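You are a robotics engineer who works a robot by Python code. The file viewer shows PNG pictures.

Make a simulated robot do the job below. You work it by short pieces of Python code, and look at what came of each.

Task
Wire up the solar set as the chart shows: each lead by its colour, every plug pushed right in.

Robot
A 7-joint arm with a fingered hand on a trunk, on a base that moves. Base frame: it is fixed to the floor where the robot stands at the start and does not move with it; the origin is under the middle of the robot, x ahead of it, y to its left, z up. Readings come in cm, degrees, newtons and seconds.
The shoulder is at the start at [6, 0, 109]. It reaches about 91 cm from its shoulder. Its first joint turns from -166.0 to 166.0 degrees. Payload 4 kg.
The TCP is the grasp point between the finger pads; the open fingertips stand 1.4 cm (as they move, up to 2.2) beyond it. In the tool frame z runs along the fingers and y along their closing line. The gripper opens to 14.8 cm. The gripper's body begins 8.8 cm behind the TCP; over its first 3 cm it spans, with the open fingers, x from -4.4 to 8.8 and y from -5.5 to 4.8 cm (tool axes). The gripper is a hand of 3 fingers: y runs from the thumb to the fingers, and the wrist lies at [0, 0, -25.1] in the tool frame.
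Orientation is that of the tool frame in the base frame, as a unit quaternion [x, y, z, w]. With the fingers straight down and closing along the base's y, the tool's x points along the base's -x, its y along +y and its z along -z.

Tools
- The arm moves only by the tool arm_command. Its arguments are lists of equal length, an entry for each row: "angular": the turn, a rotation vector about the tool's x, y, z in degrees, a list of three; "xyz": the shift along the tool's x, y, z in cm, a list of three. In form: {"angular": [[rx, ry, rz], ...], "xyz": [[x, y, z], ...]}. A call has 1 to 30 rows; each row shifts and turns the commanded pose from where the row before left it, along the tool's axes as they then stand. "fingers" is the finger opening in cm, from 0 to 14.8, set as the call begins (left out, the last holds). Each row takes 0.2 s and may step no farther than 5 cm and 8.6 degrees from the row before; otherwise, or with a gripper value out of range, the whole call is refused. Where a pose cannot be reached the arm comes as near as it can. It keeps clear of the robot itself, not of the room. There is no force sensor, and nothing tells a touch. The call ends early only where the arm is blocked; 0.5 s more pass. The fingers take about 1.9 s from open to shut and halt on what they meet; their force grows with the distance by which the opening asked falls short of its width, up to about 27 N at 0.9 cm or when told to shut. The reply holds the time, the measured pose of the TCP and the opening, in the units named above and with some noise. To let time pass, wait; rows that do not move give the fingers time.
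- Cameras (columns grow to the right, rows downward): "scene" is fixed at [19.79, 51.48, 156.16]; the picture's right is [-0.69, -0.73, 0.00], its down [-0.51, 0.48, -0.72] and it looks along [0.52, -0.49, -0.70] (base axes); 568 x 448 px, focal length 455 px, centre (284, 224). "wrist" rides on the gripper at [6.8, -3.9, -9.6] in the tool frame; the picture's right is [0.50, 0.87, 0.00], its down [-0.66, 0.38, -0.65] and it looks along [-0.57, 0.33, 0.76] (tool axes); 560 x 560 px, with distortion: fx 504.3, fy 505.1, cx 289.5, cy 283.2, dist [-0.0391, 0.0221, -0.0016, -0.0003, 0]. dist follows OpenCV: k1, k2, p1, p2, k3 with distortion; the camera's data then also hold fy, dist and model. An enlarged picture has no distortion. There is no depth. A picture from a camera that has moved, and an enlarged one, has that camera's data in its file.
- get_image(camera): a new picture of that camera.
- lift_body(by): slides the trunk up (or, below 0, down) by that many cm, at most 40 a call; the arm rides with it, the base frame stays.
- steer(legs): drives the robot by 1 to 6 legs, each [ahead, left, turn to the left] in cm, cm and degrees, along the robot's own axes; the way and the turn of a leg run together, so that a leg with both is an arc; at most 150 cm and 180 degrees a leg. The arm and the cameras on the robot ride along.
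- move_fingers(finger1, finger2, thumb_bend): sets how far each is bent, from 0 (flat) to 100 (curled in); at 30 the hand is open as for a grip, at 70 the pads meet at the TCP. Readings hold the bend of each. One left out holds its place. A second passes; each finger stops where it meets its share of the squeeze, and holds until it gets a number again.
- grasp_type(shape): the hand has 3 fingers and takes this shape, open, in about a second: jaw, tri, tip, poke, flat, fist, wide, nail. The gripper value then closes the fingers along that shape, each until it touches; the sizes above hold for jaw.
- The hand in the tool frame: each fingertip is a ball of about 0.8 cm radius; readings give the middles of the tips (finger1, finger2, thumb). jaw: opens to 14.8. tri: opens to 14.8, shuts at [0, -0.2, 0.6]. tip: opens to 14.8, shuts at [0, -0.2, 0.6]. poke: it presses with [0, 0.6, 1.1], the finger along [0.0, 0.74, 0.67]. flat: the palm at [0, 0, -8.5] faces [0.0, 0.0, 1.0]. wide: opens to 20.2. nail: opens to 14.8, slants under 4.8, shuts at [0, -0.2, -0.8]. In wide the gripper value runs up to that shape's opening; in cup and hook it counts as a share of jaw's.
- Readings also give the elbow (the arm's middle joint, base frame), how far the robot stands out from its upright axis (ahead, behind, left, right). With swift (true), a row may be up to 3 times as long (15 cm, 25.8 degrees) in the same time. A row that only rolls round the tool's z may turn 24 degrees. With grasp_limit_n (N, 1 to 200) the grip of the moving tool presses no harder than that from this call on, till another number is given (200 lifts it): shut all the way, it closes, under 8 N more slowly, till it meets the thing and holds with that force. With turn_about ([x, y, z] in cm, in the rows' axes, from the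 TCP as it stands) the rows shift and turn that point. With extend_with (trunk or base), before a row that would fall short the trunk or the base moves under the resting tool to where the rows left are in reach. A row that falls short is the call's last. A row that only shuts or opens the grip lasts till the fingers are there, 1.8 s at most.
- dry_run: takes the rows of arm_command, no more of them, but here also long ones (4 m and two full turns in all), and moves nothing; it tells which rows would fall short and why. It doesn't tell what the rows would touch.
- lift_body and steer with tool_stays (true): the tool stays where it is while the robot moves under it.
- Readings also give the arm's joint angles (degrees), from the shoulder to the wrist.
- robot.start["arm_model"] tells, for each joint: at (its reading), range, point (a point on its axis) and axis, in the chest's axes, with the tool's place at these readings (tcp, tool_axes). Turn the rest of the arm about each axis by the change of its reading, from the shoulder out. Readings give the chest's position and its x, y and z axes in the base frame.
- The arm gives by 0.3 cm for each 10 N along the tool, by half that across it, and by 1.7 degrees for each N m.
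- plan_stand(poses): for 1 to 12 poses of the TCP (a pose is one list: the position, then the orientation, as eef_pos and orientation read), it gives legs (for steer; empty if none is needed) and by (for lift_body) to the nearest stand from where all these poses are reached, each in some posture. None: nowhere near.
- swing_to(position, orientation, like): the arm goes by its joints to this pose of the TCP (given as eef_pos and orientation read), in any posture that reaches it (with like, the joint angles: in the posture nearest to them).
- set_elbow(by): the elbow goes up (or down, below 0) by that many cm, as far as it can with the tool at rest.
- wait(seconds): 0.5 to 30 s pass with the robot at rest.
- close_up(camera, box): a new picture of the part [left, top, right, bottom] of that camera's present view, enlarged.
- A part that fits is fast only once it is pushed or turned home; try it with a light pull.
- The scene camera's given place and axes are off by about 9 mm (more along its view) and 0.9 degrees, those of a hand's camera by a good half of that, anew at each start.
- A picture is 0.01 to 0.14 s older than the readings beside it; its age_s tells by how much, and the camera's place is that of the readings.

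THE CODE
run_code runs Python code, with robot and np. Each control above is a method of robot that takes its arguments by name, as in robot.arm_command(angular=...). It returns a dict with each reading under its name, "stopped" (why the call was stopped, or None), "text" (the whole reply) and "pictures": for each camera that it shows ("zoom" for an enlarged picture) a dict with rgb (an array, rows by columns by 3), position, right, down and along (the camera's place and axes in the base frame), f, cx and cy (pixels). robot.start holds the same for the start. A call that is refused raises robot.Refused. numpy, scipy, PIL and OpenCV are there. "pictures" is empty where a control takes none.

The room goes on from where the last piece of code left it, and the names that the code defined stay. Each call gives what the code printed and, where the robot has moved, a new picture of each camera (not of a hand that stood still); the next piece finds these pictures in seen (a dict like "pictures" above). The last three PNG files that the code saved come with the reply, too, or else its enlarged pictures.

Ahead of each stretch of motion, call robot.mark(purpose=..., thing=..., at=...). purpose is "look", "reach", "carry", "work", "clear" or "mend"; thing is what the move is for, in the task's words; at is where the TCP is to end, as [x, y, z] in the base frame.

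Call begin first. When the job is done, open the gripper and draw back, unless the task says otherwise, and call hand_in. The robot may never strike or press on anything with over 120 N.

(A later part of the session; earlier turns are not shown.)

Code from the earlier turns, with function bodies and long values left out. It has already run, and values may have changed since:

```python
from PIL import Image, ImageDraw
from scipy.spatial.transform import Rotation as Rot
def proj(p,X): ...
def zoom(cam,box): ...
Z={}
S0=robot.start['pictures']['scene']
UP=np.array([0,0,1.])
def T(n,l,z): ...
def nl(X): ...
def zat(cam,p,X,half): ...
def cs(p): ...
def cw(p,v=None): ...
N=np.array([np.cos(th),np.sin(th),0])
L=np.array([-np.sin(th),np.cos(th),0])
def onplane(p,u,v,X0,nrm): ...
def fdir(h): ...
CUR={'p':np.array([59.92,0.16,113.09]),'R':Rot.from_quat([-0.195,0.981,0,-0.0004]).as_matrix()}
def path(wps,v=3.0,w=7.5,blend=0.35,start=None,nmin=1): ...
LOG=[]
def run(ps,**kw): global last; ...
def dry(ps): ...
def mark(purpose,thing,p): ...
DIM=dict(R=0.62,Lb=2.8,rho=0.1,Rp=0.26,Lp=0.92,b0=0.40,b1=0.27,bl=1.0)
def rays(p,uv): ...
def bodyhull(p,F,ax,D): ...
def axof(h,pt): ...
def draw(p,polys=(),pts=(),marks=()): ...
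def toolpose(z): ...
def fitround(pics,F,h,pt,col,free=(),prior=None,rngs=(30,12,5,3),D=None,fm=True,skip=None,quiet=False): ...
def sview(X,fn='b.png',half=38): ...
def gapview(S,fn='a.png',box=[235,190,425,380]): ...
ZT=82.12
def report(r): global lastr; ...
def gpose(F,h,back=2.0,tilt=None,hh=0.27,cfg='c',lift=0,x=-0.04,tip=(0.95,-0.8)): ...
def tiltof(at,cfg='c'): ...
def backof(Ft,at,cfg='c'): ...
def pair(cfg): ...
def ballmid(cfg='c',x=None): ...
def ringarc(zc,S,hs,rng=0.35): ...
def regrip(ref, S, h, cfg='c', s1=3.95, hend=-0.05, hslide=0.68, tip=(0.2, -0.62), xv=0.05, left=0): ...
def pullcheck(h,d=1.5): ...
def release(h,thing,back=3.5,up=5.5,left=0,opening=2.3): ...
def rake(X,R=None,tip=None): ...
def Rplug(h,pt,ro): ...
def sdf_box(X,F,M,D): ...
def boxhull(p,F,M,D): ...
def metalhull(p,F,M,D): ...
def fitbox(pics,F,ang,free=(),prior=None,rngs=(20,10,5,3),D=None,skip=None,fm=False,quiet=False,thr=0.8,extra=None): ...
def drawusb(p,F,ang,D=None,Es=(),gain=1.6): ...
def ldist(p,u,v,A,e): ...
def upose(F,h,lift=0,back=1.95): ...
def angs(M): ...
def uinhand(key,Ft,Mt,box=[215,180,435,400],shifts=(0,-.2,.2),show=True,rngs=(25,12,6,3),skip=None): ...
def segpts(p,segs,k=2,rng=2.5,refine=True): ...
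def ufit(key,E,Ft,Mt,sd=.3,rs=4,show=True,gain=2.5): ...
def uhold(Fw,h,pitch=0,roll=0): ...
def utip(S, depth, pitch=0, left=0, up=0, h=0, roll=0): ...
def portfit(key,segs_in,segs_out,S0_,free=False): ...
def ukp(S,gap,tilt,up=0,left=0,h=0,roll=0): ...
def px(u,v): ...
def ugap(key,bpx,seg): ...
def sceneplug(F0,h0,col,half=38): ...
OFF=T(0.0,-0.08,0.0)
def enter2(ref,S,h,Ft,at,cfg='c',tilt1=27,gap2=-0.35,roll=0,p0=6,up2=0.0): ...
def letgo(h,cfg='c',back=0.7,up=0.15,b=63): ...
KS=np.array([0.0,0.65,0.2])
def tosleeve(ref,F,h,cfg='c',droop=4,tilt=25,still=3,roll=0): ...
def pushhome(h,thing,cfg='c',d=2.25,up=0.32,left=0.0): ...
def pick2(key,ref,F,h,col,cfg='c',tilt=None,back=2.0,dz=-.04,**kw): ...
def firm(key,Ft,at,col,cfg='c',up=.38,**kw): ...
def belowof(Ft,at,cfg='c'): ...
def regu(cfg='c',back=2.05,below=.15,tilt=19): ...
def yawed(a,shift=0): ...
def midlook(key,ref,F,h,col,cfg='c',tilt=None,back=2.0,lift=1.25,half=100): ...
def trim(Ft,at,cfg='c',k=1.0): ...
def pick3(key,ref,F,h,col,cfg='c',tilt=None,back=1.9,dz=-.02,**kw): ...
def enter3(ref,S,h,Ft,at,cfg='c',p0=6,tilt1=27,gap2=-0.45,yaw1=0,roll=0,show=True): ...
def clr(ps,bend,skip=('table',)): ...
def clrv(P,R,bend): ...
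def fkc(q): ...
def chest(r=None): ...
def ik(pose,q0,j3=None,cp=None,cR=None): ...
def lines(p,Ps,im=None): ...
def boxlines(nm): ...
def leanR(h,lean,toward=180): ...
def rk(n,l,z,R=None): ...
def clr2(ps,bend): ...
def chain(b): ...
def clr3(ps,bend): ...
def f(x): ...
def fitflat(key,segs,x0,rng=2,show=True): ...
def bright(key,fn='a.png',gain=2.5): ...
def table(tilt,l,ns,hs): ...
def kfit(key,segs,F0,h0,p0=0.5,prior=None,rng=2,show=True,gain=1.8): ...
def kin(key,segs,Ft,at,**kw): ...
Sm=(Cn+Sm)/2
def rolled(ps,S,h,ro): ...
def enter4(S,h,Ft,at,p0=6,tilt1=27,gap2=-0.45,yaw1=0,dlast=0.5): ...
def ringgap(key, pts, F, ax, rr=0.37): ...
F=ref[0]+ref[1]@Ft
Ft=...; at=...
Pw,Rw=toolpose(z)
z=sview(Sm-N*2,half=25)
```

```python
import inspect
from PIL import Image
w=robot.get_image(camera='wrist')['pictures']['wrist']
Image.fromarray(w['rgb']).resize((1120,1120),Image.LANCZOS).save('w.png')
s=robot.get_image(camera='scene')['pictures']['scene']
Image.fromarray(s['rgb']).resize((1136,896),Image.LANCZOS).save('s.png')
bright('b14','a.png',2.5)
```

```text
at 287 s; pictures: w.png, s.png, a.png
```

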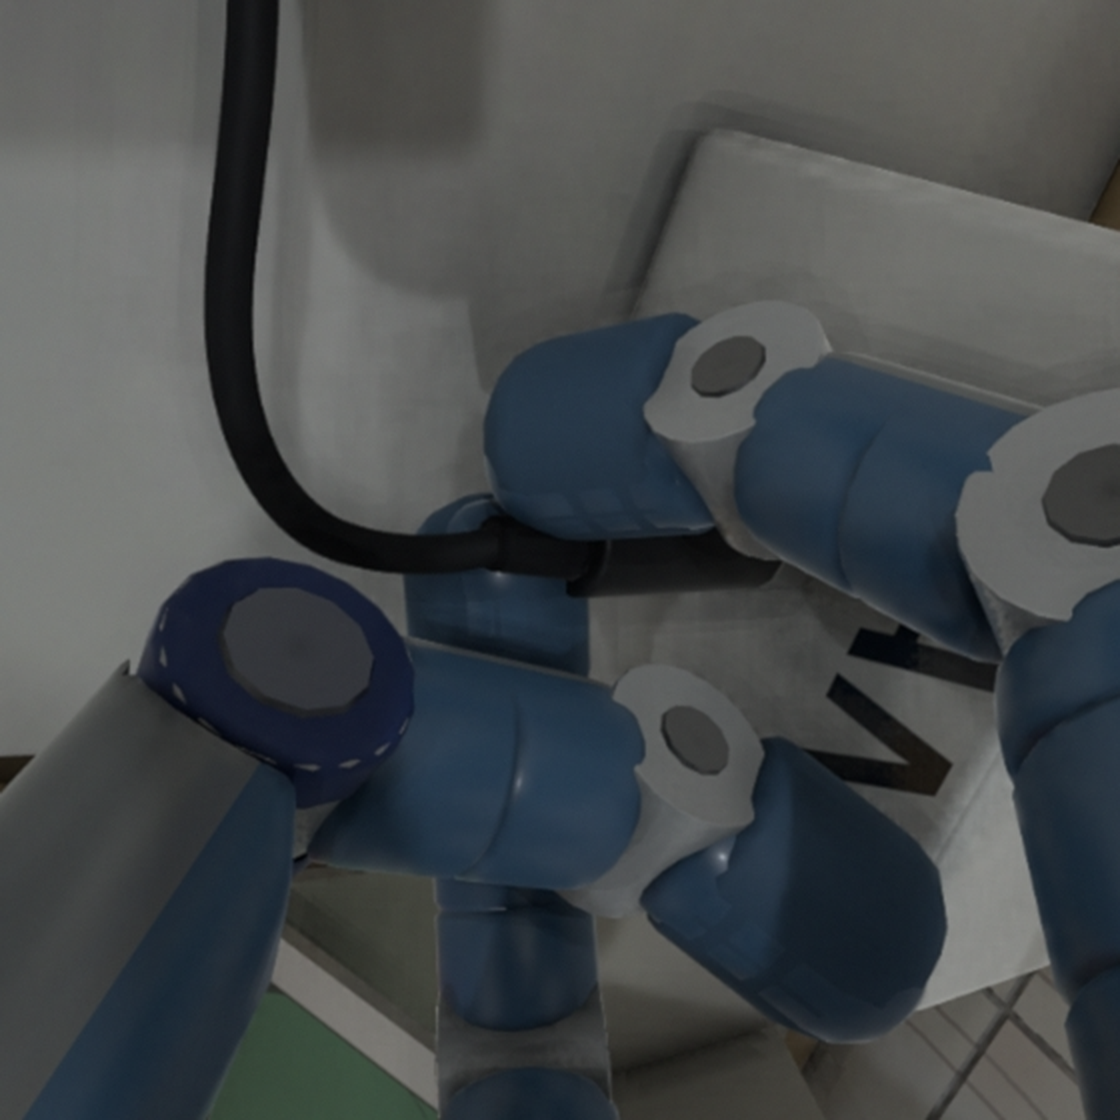

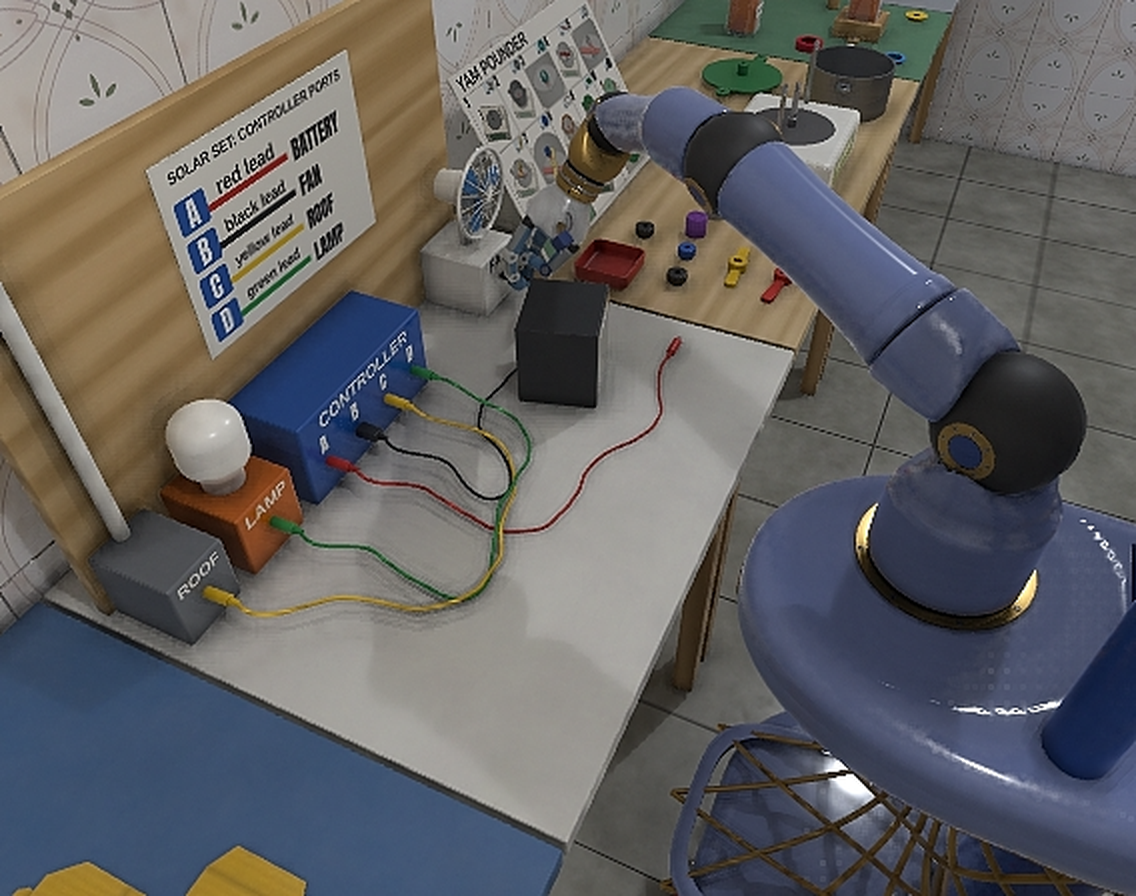

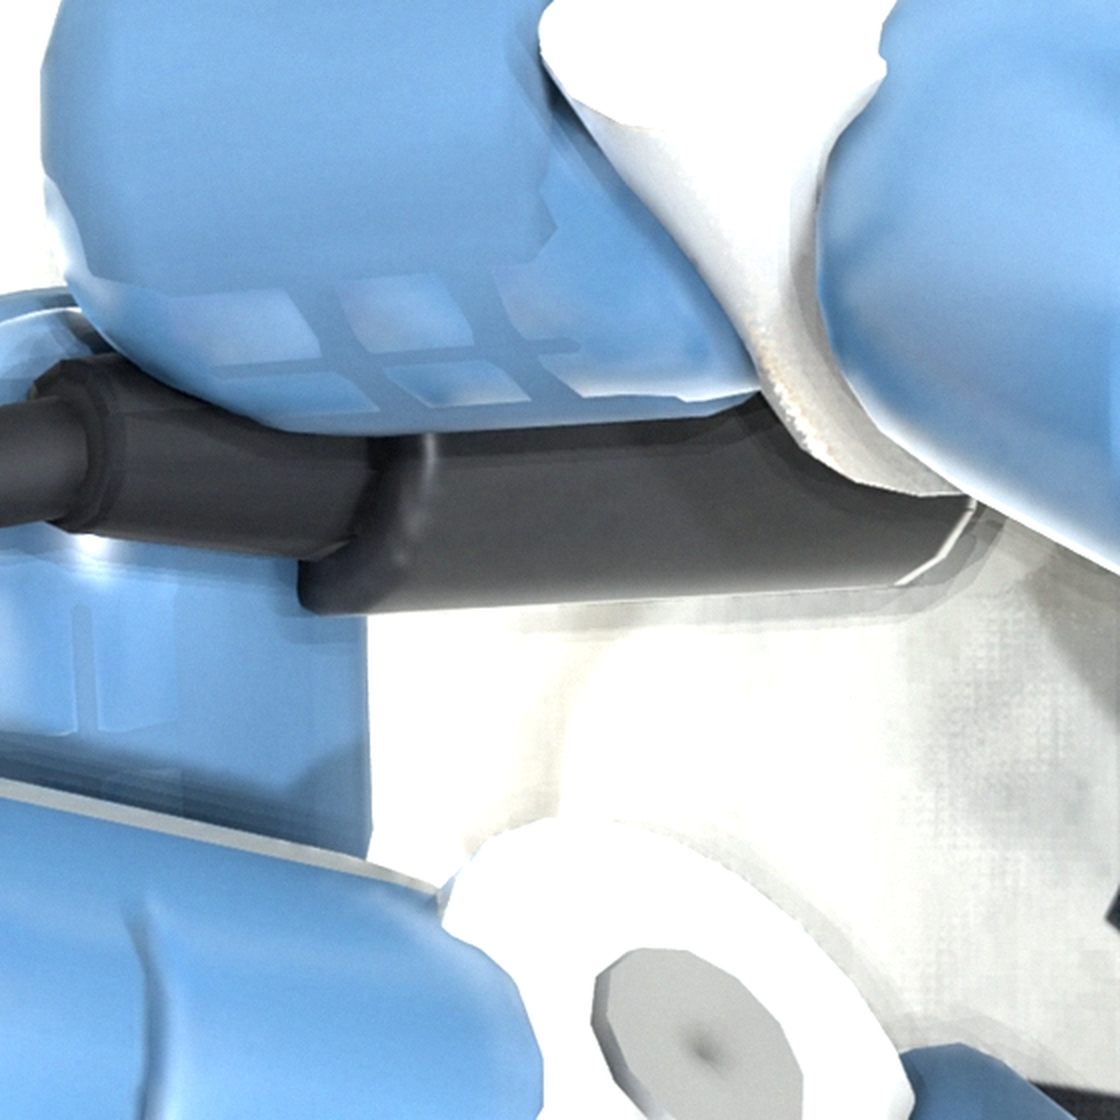

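```python
z=sview(Sm-N*2,'b.png',half=25);Z['b15s']=z
p=cw(Z['b14'])
im=draw({'rgb':np.clip(p['rgb'].astype(float)*2.2,0,255).astype(np.uint8)},[bodyhull(p,Sm,fdir(0),DIM),bodyhull(p,Sm-N*.3,fdir(0),DIM)])
Image.fromarray(im).resize((1120,1120),Image.LANCZOS).save('a.png')
print(DIM, nl(p['position']), nl(p['position']-Sm))
```

```text
{'R': 0.6, 'Lb': 2.82, 'rho': 0.083, 'Rp': 0.275, 'Lp': 0.9, 'b0': 0.4, 'b1': 0.27, 'bl': 1.0} [ 81.6  -47.37  94.65] [-9.68  3.01  8.14]
at 287 s; pictures: b.png, a.png
```

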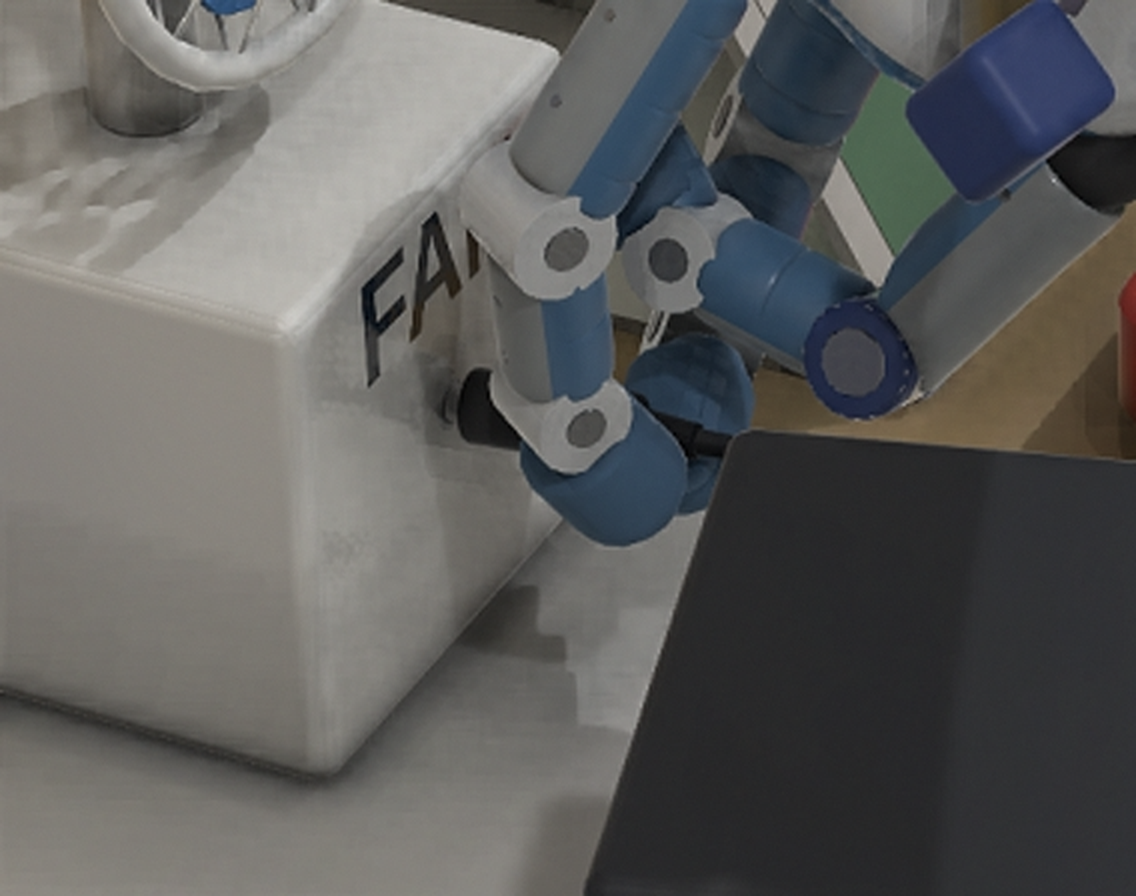

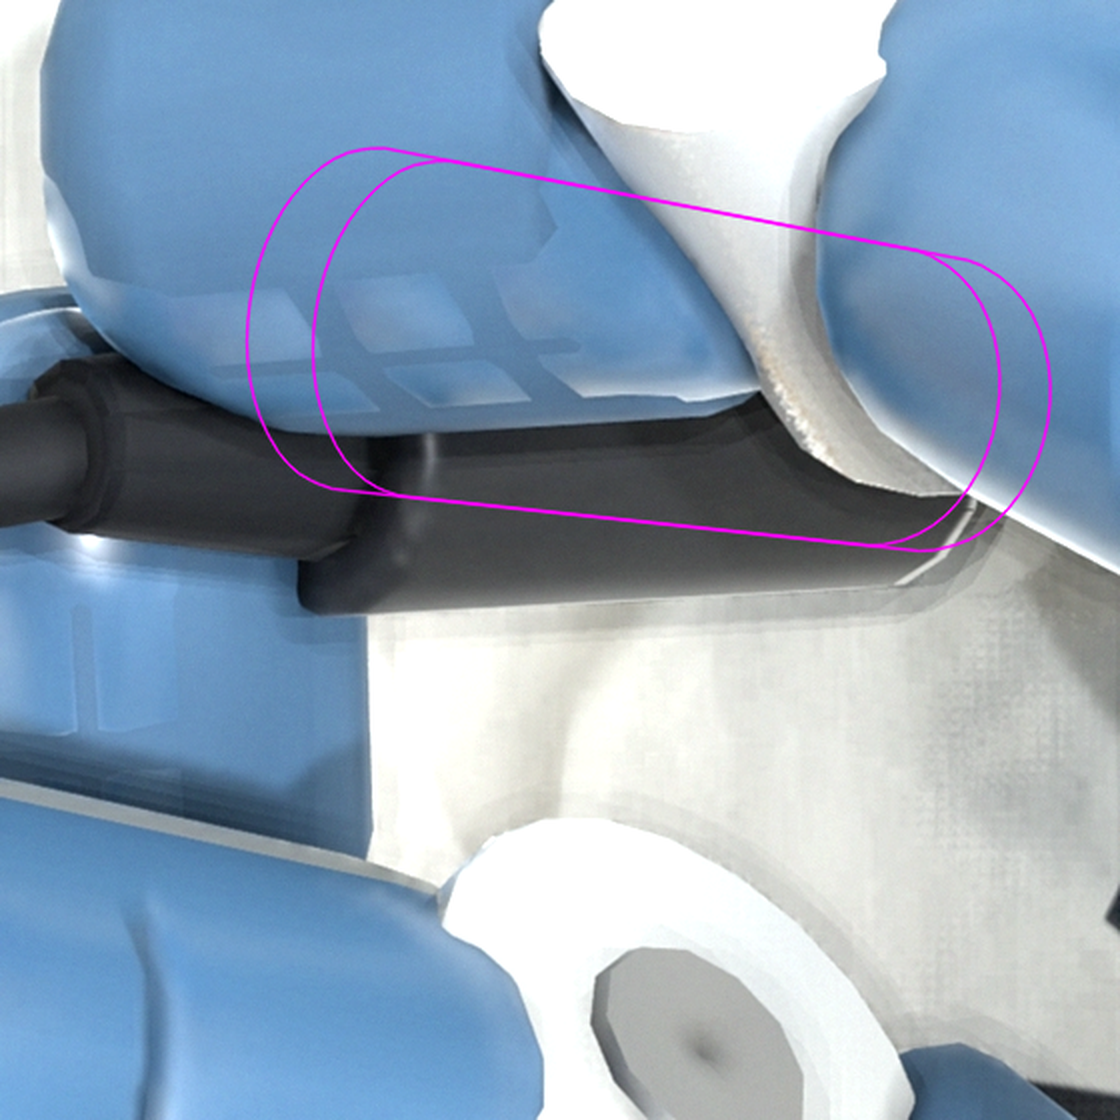

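```python
pw=cw(Z['b14']);ps_=cs(Z['b15s'])
def tri2(pw,uw,ps_,us):
    o1,d1=rays(pw,np.array([uw],float));o2,d2=rays(ps_,np.array([us],float))
    o1=np.broadcast_to(o1,d1.shape)[0];o2=np.broadcast_to(o2,d2.shape)[0];d1=d1[0];d2=d2[0]
    t=np.linalg.lstsq(np.c_[d1,-d2],o2-o1,rcond=None)[0];A=o1+d1*t[0];B=o2+d2*t[1];return A,B
print(pw['rgb'].shape,ps_['rgb'].shape)
k=1120/pw['rgb'].shape[1];ks=1136/ps_['rgb'].shape[1]
A,B=tri2(pw,(np.array([75,447])+.5)/k-.5,ps_,(np.array([696,441])+.5)/ks-.5)
print('tail',nl(A),nl(B),'Sm',nl(Sm))
im=draw({'rgb':np.clip(ps_['rgb'].astype(float)*1.3,0,255).astype(np.uint8)},[bodyhull(ps_,Sm-N*.3,fdir(0),DIM)],[np.array([proj(ps_,Sm),proj(ps_,Sm-N*4.12),proj(ps_,Sm-N*.3)])])
Image.fromarray(im).resize((1136,896),Image.LANCZOS).save('b.png')
print(nl(ps_['position']-Sm))
Pw,Rw=toolpose(Z['b14']);print(nl(Pw),nl(Pw+Rw@ballmid()))
tips=np.array(lastr['fingertips']);print([nl(Pw+Rw@t) for t in tips])
```

```text
(560, 560, 3) (448, 568, 3)
tail [ 87.15 -50.89  86.72] [ 87.22 -50.89  86.76] Sm [ 91.28 -50.38  86.51]
[-54.99  93.3   70.96]
[ 88.32 -50.59  86.36] [ 87.62 -50.58  86.4 ]
[array([ 87.59, -49.74,  86.64]), array([ 87.66, -51.41,  86.17]), array([ 89.17, -52.35,  90.95])]
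at 287 s; pictures: b.png
```

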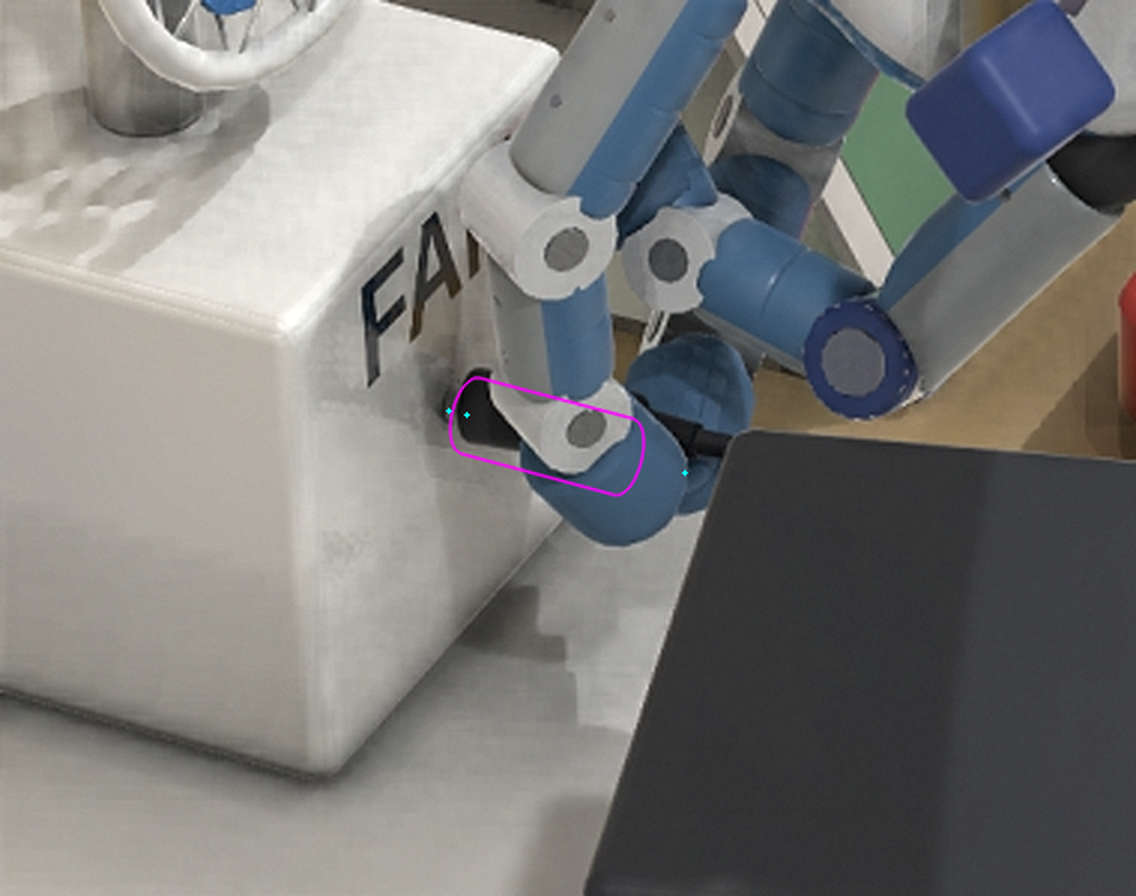

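```python
p0,R0=CUR['p'],CUR['R'];d=T(0.05,0.40,-0.2)-T(0,0,0)
print(d,nl(d))
mark('work','black plug into FAN',p0+d)
r=run([(p0+d*k,R0) for k in(.4,.8,1)])
Z['b16']=zoom('wrist',[235,190,425,380]);p=cw(Z['b16'])
im=draw({'rgb':np.clip(p['rgb'].astype(float)*2.2,0,255).astype(np.uint8)},[bodyhull(p,Sm,fdir(0),DIM),bodyhull(p,Sm-N*.3,fdir(0),DIM)])
Image.fromarray(im).resize((1120,1120),Image.LANCZOS).save('a.png')
Z['b16s']=sview(Sm-N*2,'b.png',half=25)
Pw,Rw=toolpose(Z['b16']);print(nl(Pw),nl(Pw+Rw@ballmid()),nl(Pw+Rw@ballmid()-Sm))
```

```text
[-0.1   0.39 -0.2 ] [ 0.05  0.4  -0.2 ]
t 287.9 stop None tcp [ 88.78 -50.33  86.11] err [-0.43 -0.38  0.05] rot [ 0.22 -0.03  0.02] bend [73.0, 74.0, 100.0] tips [[0.92, -0.61, -0.19], [-0.79, -0.49, -0.27], [-0.03, 2.69, -4.12]] q [27.6, 70.6, -29.2, 48.0, 64.5, 69.3, -57.7]
[ 88.74 -50.23  86.1 ] [ 88.14 -50.16  86.11] [-3.14  0.22 -0.4 ]
at 288 s; pictures: scene, wrist, a.png, b.png
```

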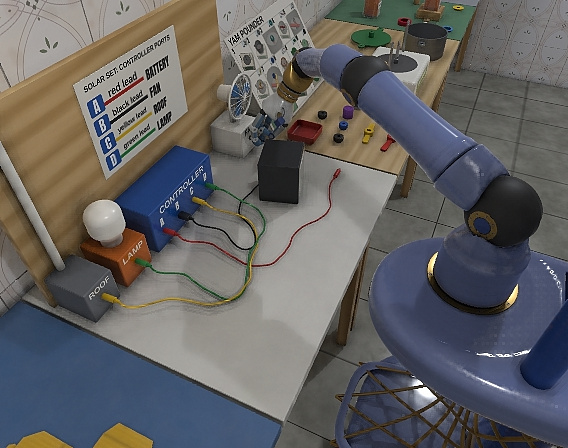

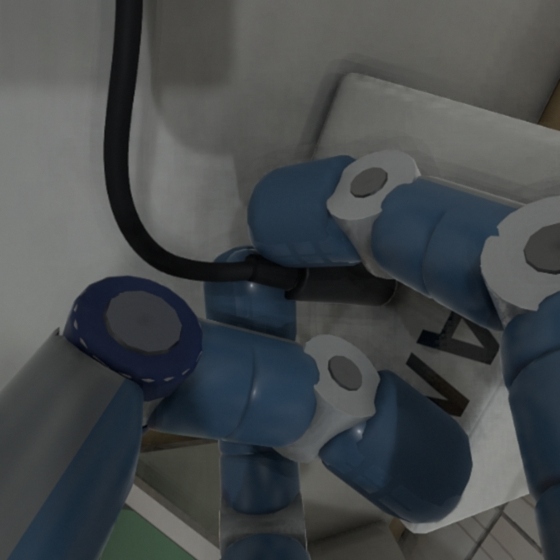

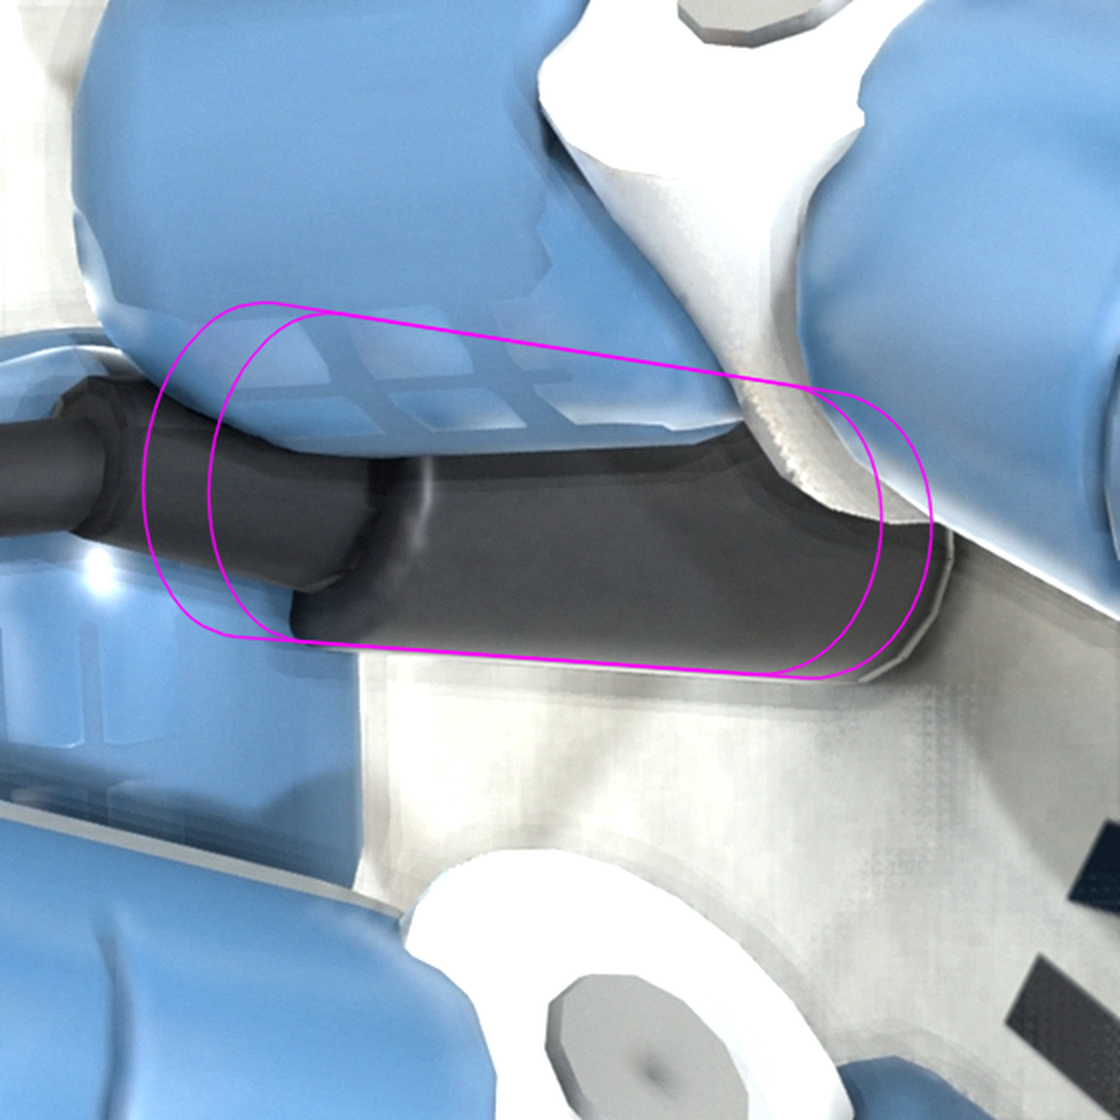

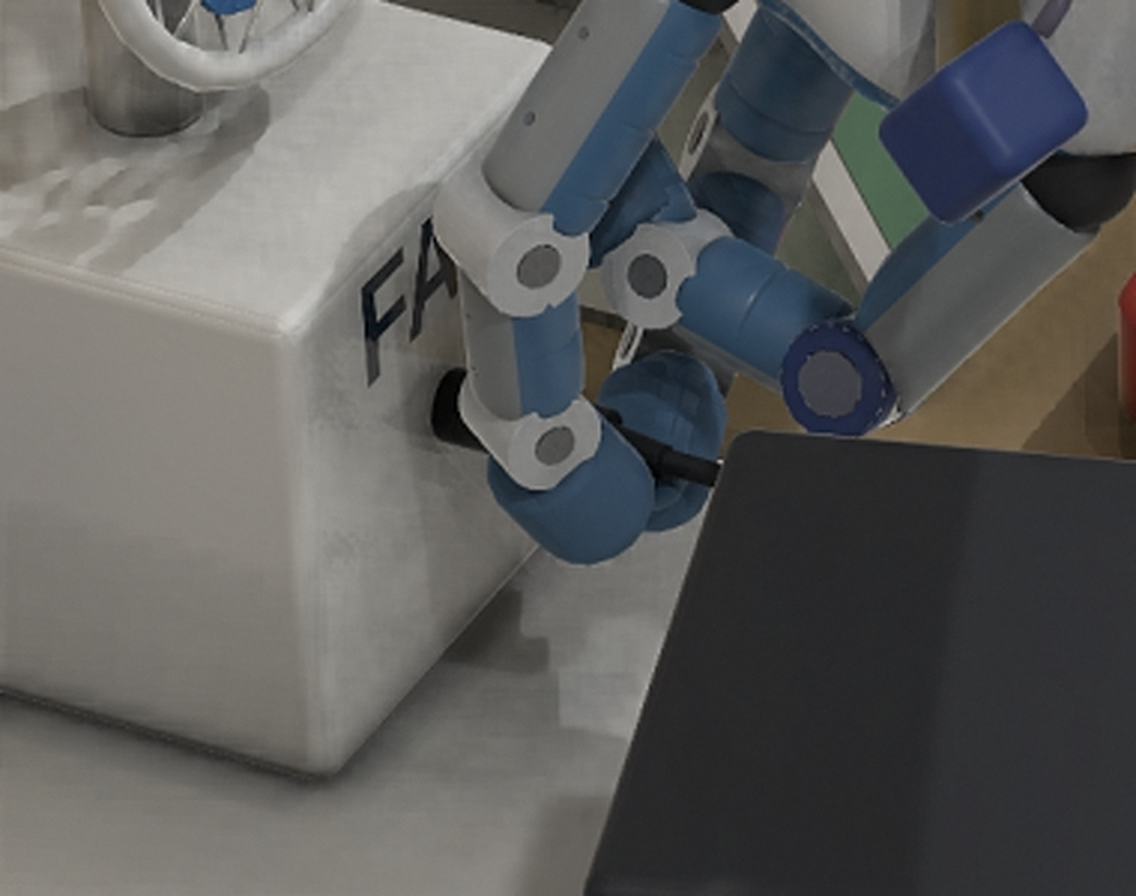

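```python
p0,R0=CUR['p'],CUR['R']
for b in (0,2,3):
    for u in (0,2.8,5,8):
        print(b,u,clr([(p0-N*b+UP*u,R0)],[70,70,100]))
```

```text
0 0 (np.float64(0.31192959105367235), 'fan/f1')
0 2.8 (np.float64(0.324158012234125), 'fan/f2')
0 5 (np.float64(0.5258227654427965), 'fan/f2')
0 8 (np.float64(1.4119295910536747), 'fan/f1')
2 0 (np.float64(1.2358158357991234), 'bat/cam')
2 2.8 (np.float64(2.324158012234125), 'fan/f2')
2 5 (np.float64(2.4626390219515217), 'fan/f2')
2 8 (np.float64(2.778002420805859), 'eas/f2')
3 0 (np.float64(1.0291888595076881), 'bat/cam')
3 2.8 (np.float64(3.127335306708582), 'eas/f2')
3 5 (np.float64(3.127335306708582), 'eas/f2')
3 8 (np.float64(3.127335306708582), 'eas/f2')
at 288 s; pictures: none, as the robot has not moved
```

```python
mark('work','black plug in FAN (light pull)',CUR['p']-N*2.1)
r=pullcheck(0,2.1)
Z['b17']=zoom('wrist',[235,190,425,380]);p=cw(Z['b17'])
im=draw({'rgb':np.clip(p['rgb'].astype(float)*2.2,0,255).astype(np.uint8)},[bodyhull(p,Sm+N*.1,fdir(0),DIM)])
Image.fromarray(im).resize((1120,1120),Image.LANCZOS).save('a.png')
Z['b17s']=sview(Sm-N*2,'b.png',half=25)
Pw,Rw=toolpose(Z['b17']);print(nl(Pw),nl(Pw+Rw@ballmid()),nl(Pw+Rw@ballmid()-Sm))
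```

```text
t 289.2 stop None tcp [ 87.18 -50.01  86.15] err [ 0.07 -0.06  0.09] rot [ 0.22 -0.19 -0.08] bend [72.0, 72.0, 100.0] tips [[0.64, 0.2, -0.03], [-0.71, 0.28, 0.07], [0.0, 2.73, -4.07]] q [25.7, 67.8, -31.5, 55.7, 67.5, 68.6, -62.8]
[ 87.16 -49.9   86.25] [ 87.39 -49.96  86.31] [-3.89  0.42 -0.19]
at 289 s; pictures: scene, wrist, a.png, b.png
```

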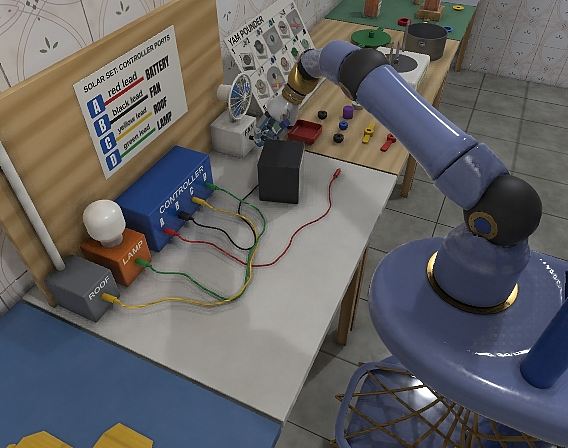

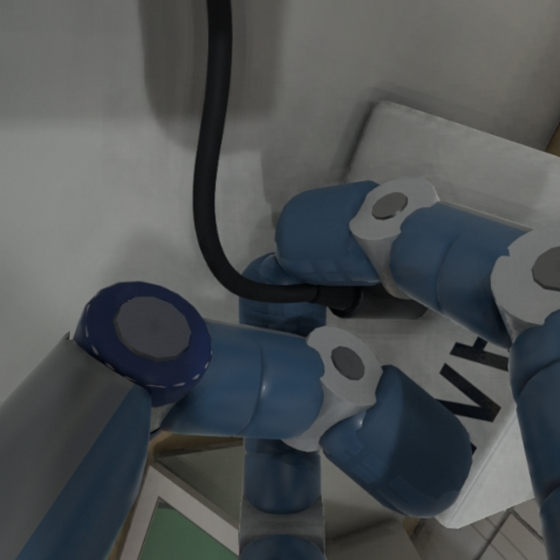

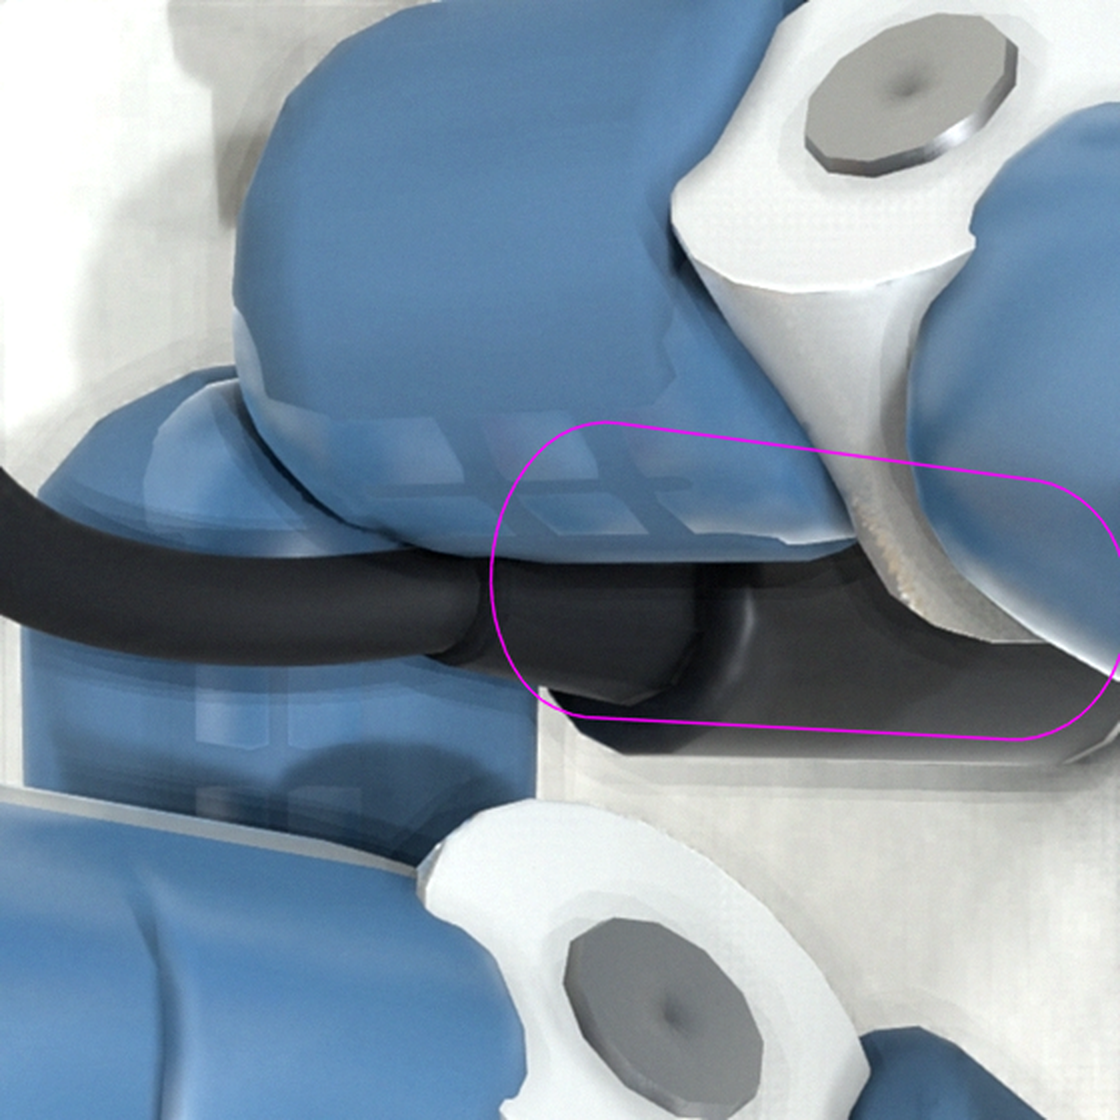

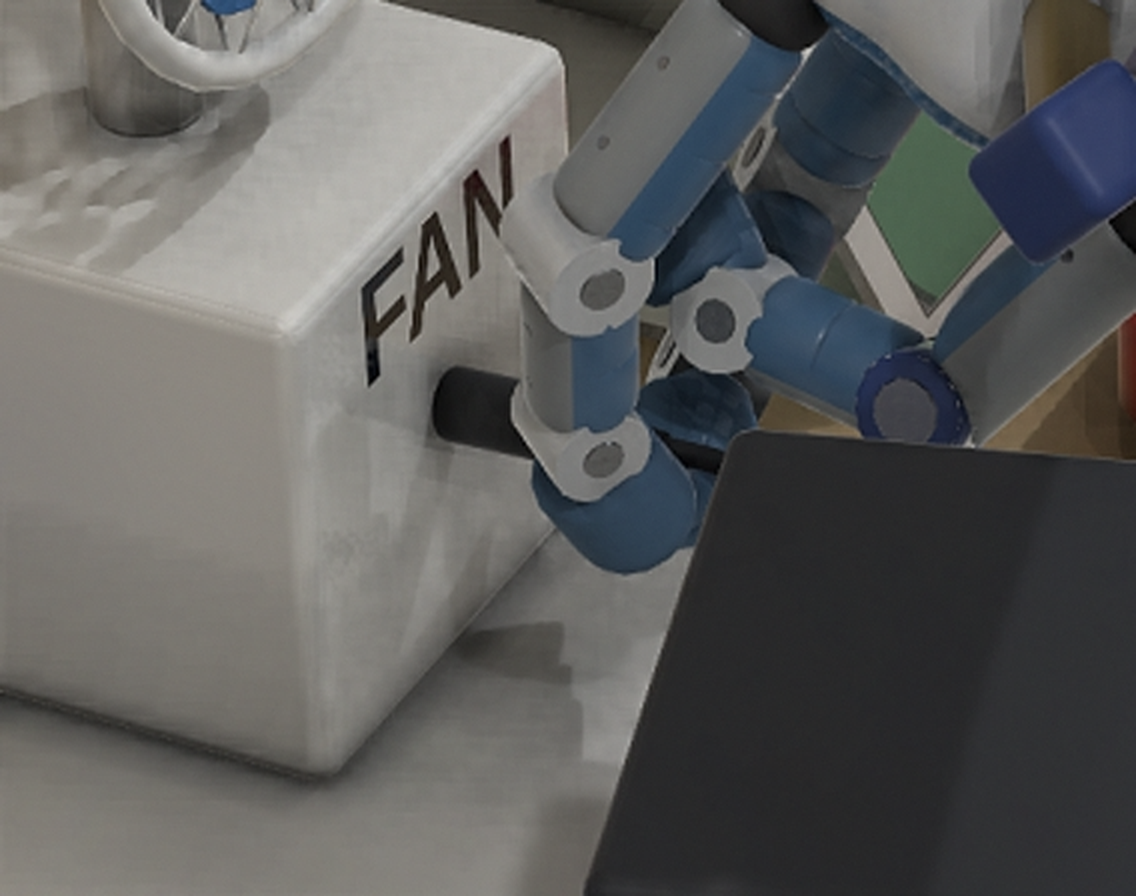

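```python
out=sceneplug(T(65.2,-52.7,82.7),-90,'r');print(out if not isinstance(out,tuple) else [o if np.size(o)<5 else None for o in out])
z=zat('scene',cs(S0),T(64,-44,82.7),75);Image.fromarray(z['rgb']).resize((1136,896),Image.LANCZOS).save('b.png');Z['r0s']=z
```

```text
F [ 64.96 -49.68  82.68] h,pitch [-109.88    1.  ] {} n [18] med 0.41 sd [0.03 0.06 0.   1.31 0.15]
[array([ 78.53, -22.82,  82.68]), np.float64(-109.88068858337954), None]
at 289 s; pictures: b.png
```

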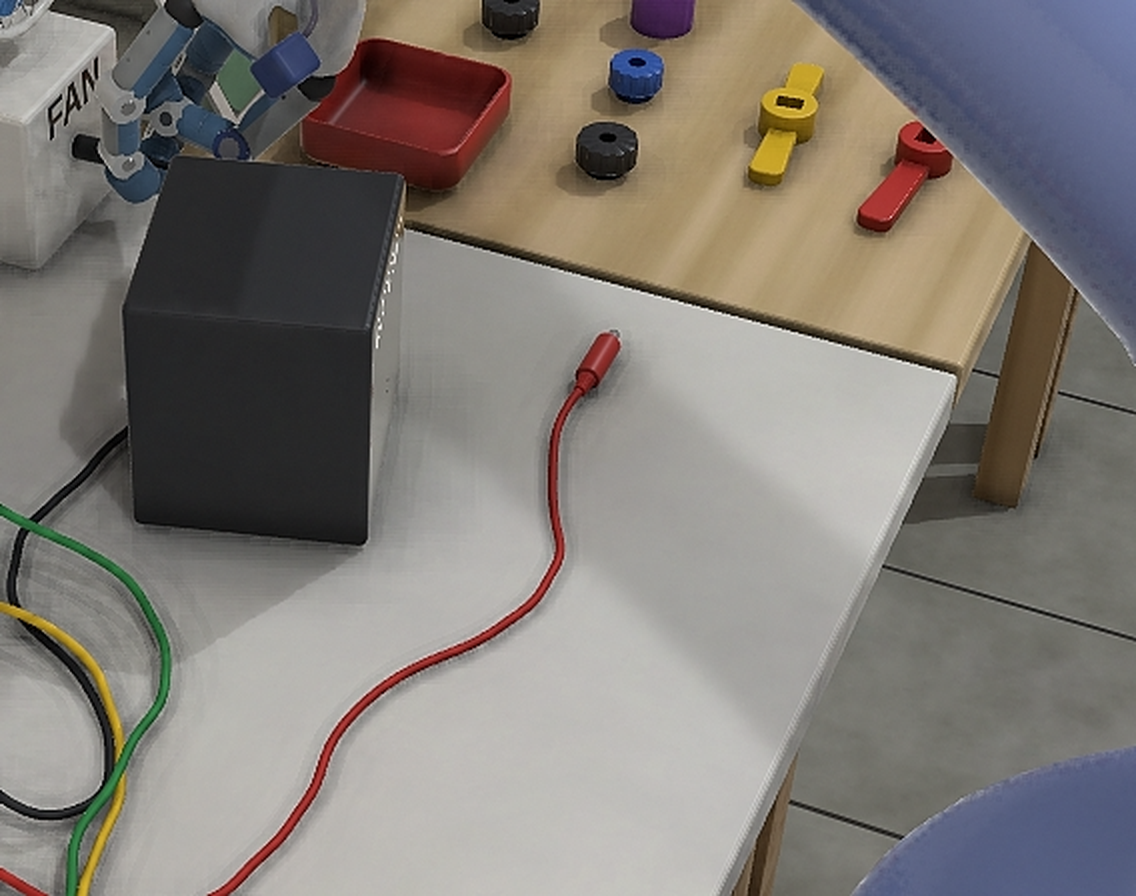

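```python
p=cs(Z['r0s'])
def sp(u,v,z=82.68,p=p): return onplane(p,(u+.5)/2-.5,(v+.5)/2-.5,T(0,0,z),UP)
A=sp(611,340);B=sp(587,377);print(nl(A),nl(B),np.degrees(np.arctan2((A-B)@L,(A-B)@N)))
print([np.round(nl(sp(u,v,82.35))[:2],1).tolist() for u,v in [(580,392),(560,420),(552,470),(558,540),(540,598),(480,640),(400,677),(345,725),(315,790),(270,850),(215,893)]])
print('bat',nl(sp(367,544,ZT)),nl(sp(137,522,ZT)),nl(sp(369,330,ZT+11.5)),nl(sp(404,175,ZT+11.5)),nl(sp(175,156,ZT+11.5)),nl(sp(124,311,ZT+11.5)))
z=zat('scene',cs(S0),(A+B)/2,20);pz=cs(z);Z['r0z']=z
hR=np.degrees(np.arctan2((A-B)@L,(A-B)@N))
F,h,pt,D,Es=fitround([pz],A,hR,1,'r',fm=False,rngs=(25,10,4),prior=lambda x:[(x[2]-82.68)/.01,(x[4]-1)/.3])
Image.fromarray(draw(pz,[bodyhull(pz,F,axof(h,pt),DIM)],Es)).resize((1136,896),Image.LANCZOS).save('a.png')
FR_,hR_=F,h
TILT=21
for dn in (0,-1,-2,-3,-4):
    print(dn,[(hh,'%.1f %s'%clr([gpose(F+N*dn,hh)],[65,65,100])) for hh in(-110,-100,-90,-80,-70,-60,-50)])
```

```text
[ 65.1  -51.98  82.68] [ 65.13 -49.    82.68] -90.51200442725057
[[65.2, -48.3], [65.3, -46.1], [64.3, -42.7], [62.5, -38.6], [61.8, -35.0], [63.1, -31.7], [65.2, -28.3], [66.0, -25.0], [65.6, -21.4], [65.9, -17.9], [66.8, -15.1]]
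bat [ 69.68 -35.27  82.12] [ 79.03 -32.44  82.12] [ 69.59 -34.75  93.62] [ 72.57 -45.03  93.62] [ 81.82 -42.28  93.62] [ 78.75 -31.83  93.62]
F [ 65.1  -51.71  82.68] h,pitch [-89.19  -0.31] {} n [130] med 0.53 sd [0.01 0.01 0.01 0.14 0.24]
0 [(-110, '-1.7 bat/cam'), (-100, '-3.7 bat/cam'), (-90, '-3.0 bat/cam'), (-80, '-1.5 bat/cam'), (-70, '0.2 bat/cam'), (-60, '2.2 bat/cam'), (-50, '4.2 bat/cam')]
-1 [(-110, '-2.0 bat/cam'), (-100, '-3.2 bat/cam'), (-90, '-2.0 bat/cam'), (-80, '-0.5 bat/cam'), (-70, '1.2 bat/cam'), (-60, '3.1 bat/cam'), (-50, '5.2 bat/cam')]
-2 [(-110, '-2.3 bat/cam'), (-100, '-2.3 bat/cam'), (-90, '-1.1 bat/cam'), (-80, '0.4 bat/cam'), (-70, '2.2 bat/cam'), (-60, '4.1 bat/cam'), (-50, '6.2 bat/cam')]
-3 [(-110, '-2.2 bat/cam'), (-100, '-1.3 bat/cam'), (-90, '-0.1 bat/cam'), (-80, '1.4 bat/cam'), (-70, '3.1 bat/cam'), (-60, '5.0 bat/cam'), (-50, '7.1 bat/cam')]
-4 [(-110, '-1.2 bat/cam'), (-100, '-0.3 bat/cam'), (-90, '0.9 bat/cam'), (-80, '2.3 bat/cam'), (-70, '4.1 bat/cam'), (-60, '6.0 bat/cam'), (-50, '8.1 bat/cam')]
at 289 s; pictures: a.png
```

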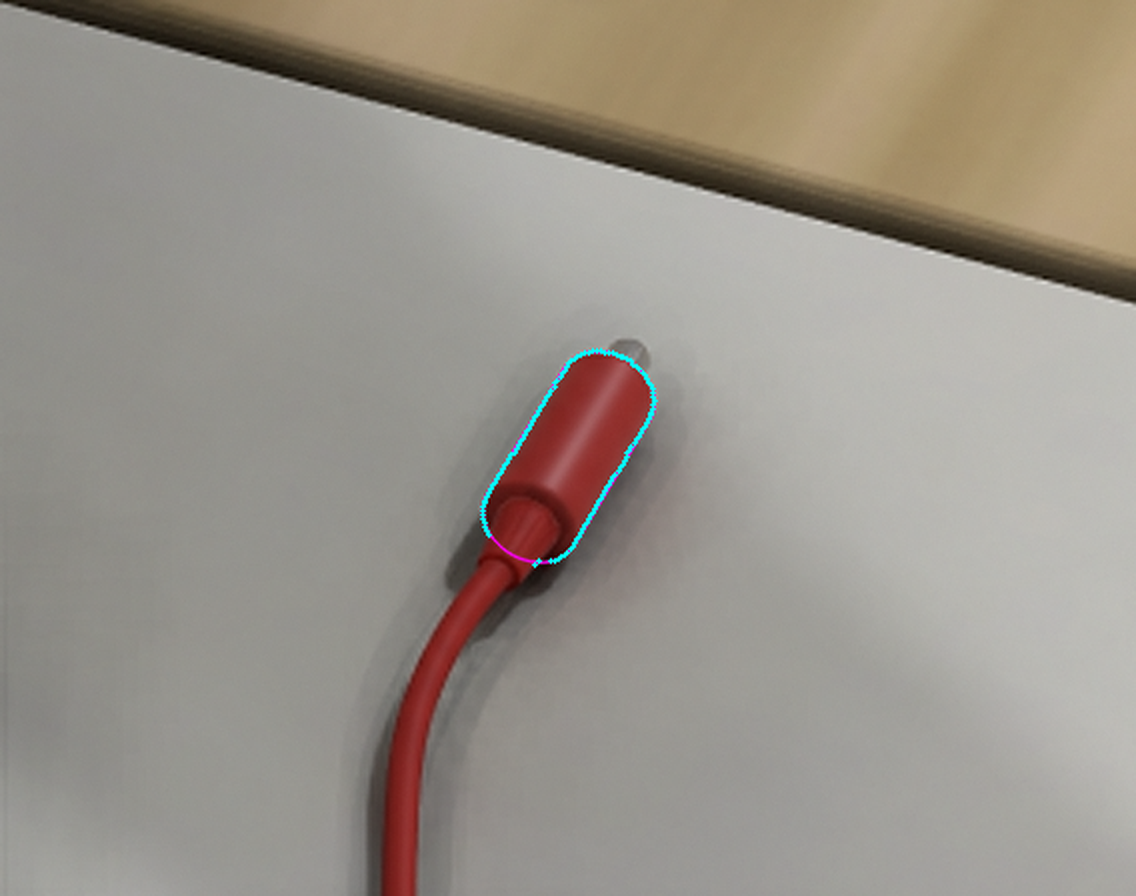

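```python
for ps,r in LOG[::-1]:
    if r.get('shape')=='nail': print(r['time'],r['opening'],r['bend'],r['fingertips'],nl(np.array(r['eef_pos'])))
    if r['time']<200: break
g=gpose(FR_,-89);print(nl(g[0]),[nl(g[0]+g[1]@np.array(t)) for t in([1.8,1.05,-0.8],[-1.8,1.05,-0.8],[1.28,.6,-1.0])])
p0,R0=CUR['p'],CUR['R']
SL=FR_-fdir(-89)*3.3   # sleeve
def strad(X,h,lift=0): return gpose(X+fdir(h)*2.0,h,lift=lift)
e=strad(SL-OFF,-60,3.4)
Rm=(Rot.from_matrix(R0)*Rot.from_rotvec(Rot.from_matrix(R0.T@e[1]).as_rotvec()*.55)).as_matrix()
w1=(p0-N*.5+UP*2.8,R0);w2=(p0-N*3+UP*6,R0);w3=(T(73,-51,92.8),Rm);w4=(e[0]+UP*4.5,e[1])
ps=[(p0,R0),(p0+UP*.25,R0)]+path([w1,w2,w3,w4,e],v=3,w=7.5,start=(p0+UP*.25,R0),blend=.2)
for q in ps: print(nl(q[0]),'%.1f %s'%clr([q],[62,62,80]))
dry(ps)
```

```text
265.8 2.3 [69.0, 69.0, 57.0] [[1.68, 0.92, -0.8], [-1.68, 0.92, -0.79], [0.02, -1.9, -0.74]] [ 79.92 -53.11  85.37]
242.6 2.3 [69.0, 69.0, 58.0] [[1.72, 0.98, -0.77], [-1.68, 0.92, -0.79], [0.03, -1.93, -0.78]] [83.21  8.96 92.1 ]
219.0 2.31 [69.0, 69.0, 57.0] [[1.7, 0.98, -0.74], [-1.73, 1.0, -0.82], [0.0, -1.98, -0.78]] [58.76  7.19 85.3 ]
215.9 2.31 [69.0, 69.0, 57.0] [[1.7, 0.98, -0.74], [-1.73, 1.0, -0.82], [0.0, -1.98, -0.78]] [83.34  0.43 91.52]
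[ 65.1  -49.11  81.86] [array([ 66.91, -49.77,  82.98]), array([ 63.31, -49.83,  82.98]), array([ 66.38, -49.29,  83.01])]
[ 87.1  -49.95  86.06] 1.2 bat/cam
[ 87.1  -49.95  86.31] 1.4 bat/cam
[ 86.97 -49.95  86.98] 1.8 bat/cam
[ 86.26 -49.95  88.76] 2.4 eas/f2
[ 84.79 -49.98  90.9 ] 3.2 eas/f2
[ 82.77 -50.09  92.02] 4.7 bat/f1
[ 80.53 -50.29  92.3 ] 4.2 bat/th
[ 78.25 -50.51  92.45] 3.3 bat/th
[ 75.97 -50.72  92.6 ] 3.1 bat/th
[ 73.72 -50.79  92.62] 3.3 bat/th
[ 71.58 -50.41  92.24] 3.1 bat/f1
[ 69.53 -49.64  91.52] 1.9 bat/f1
[ 67.48 -48.84  90.76] 1.5 bat/f1
[ 65.72 -48.16  89.72] 1.8 bat/f1
[ 64.86 -47.82  87.8 ] 1.6 bat/cam
[ 64.78 -47.79  85.93] 0.8 bat/cam
[ 64.78 -47.79  85.26] 0.8 bat/cam
17 rows every row is in reach
fingertips at the last pose, as now bent (base frame): [[78.4, -20.8, 85.4], [77.6, -21.9, 85.4], [78.7, -21.9, 90.1]]
at 289 s; pictures: scene, wrist
```

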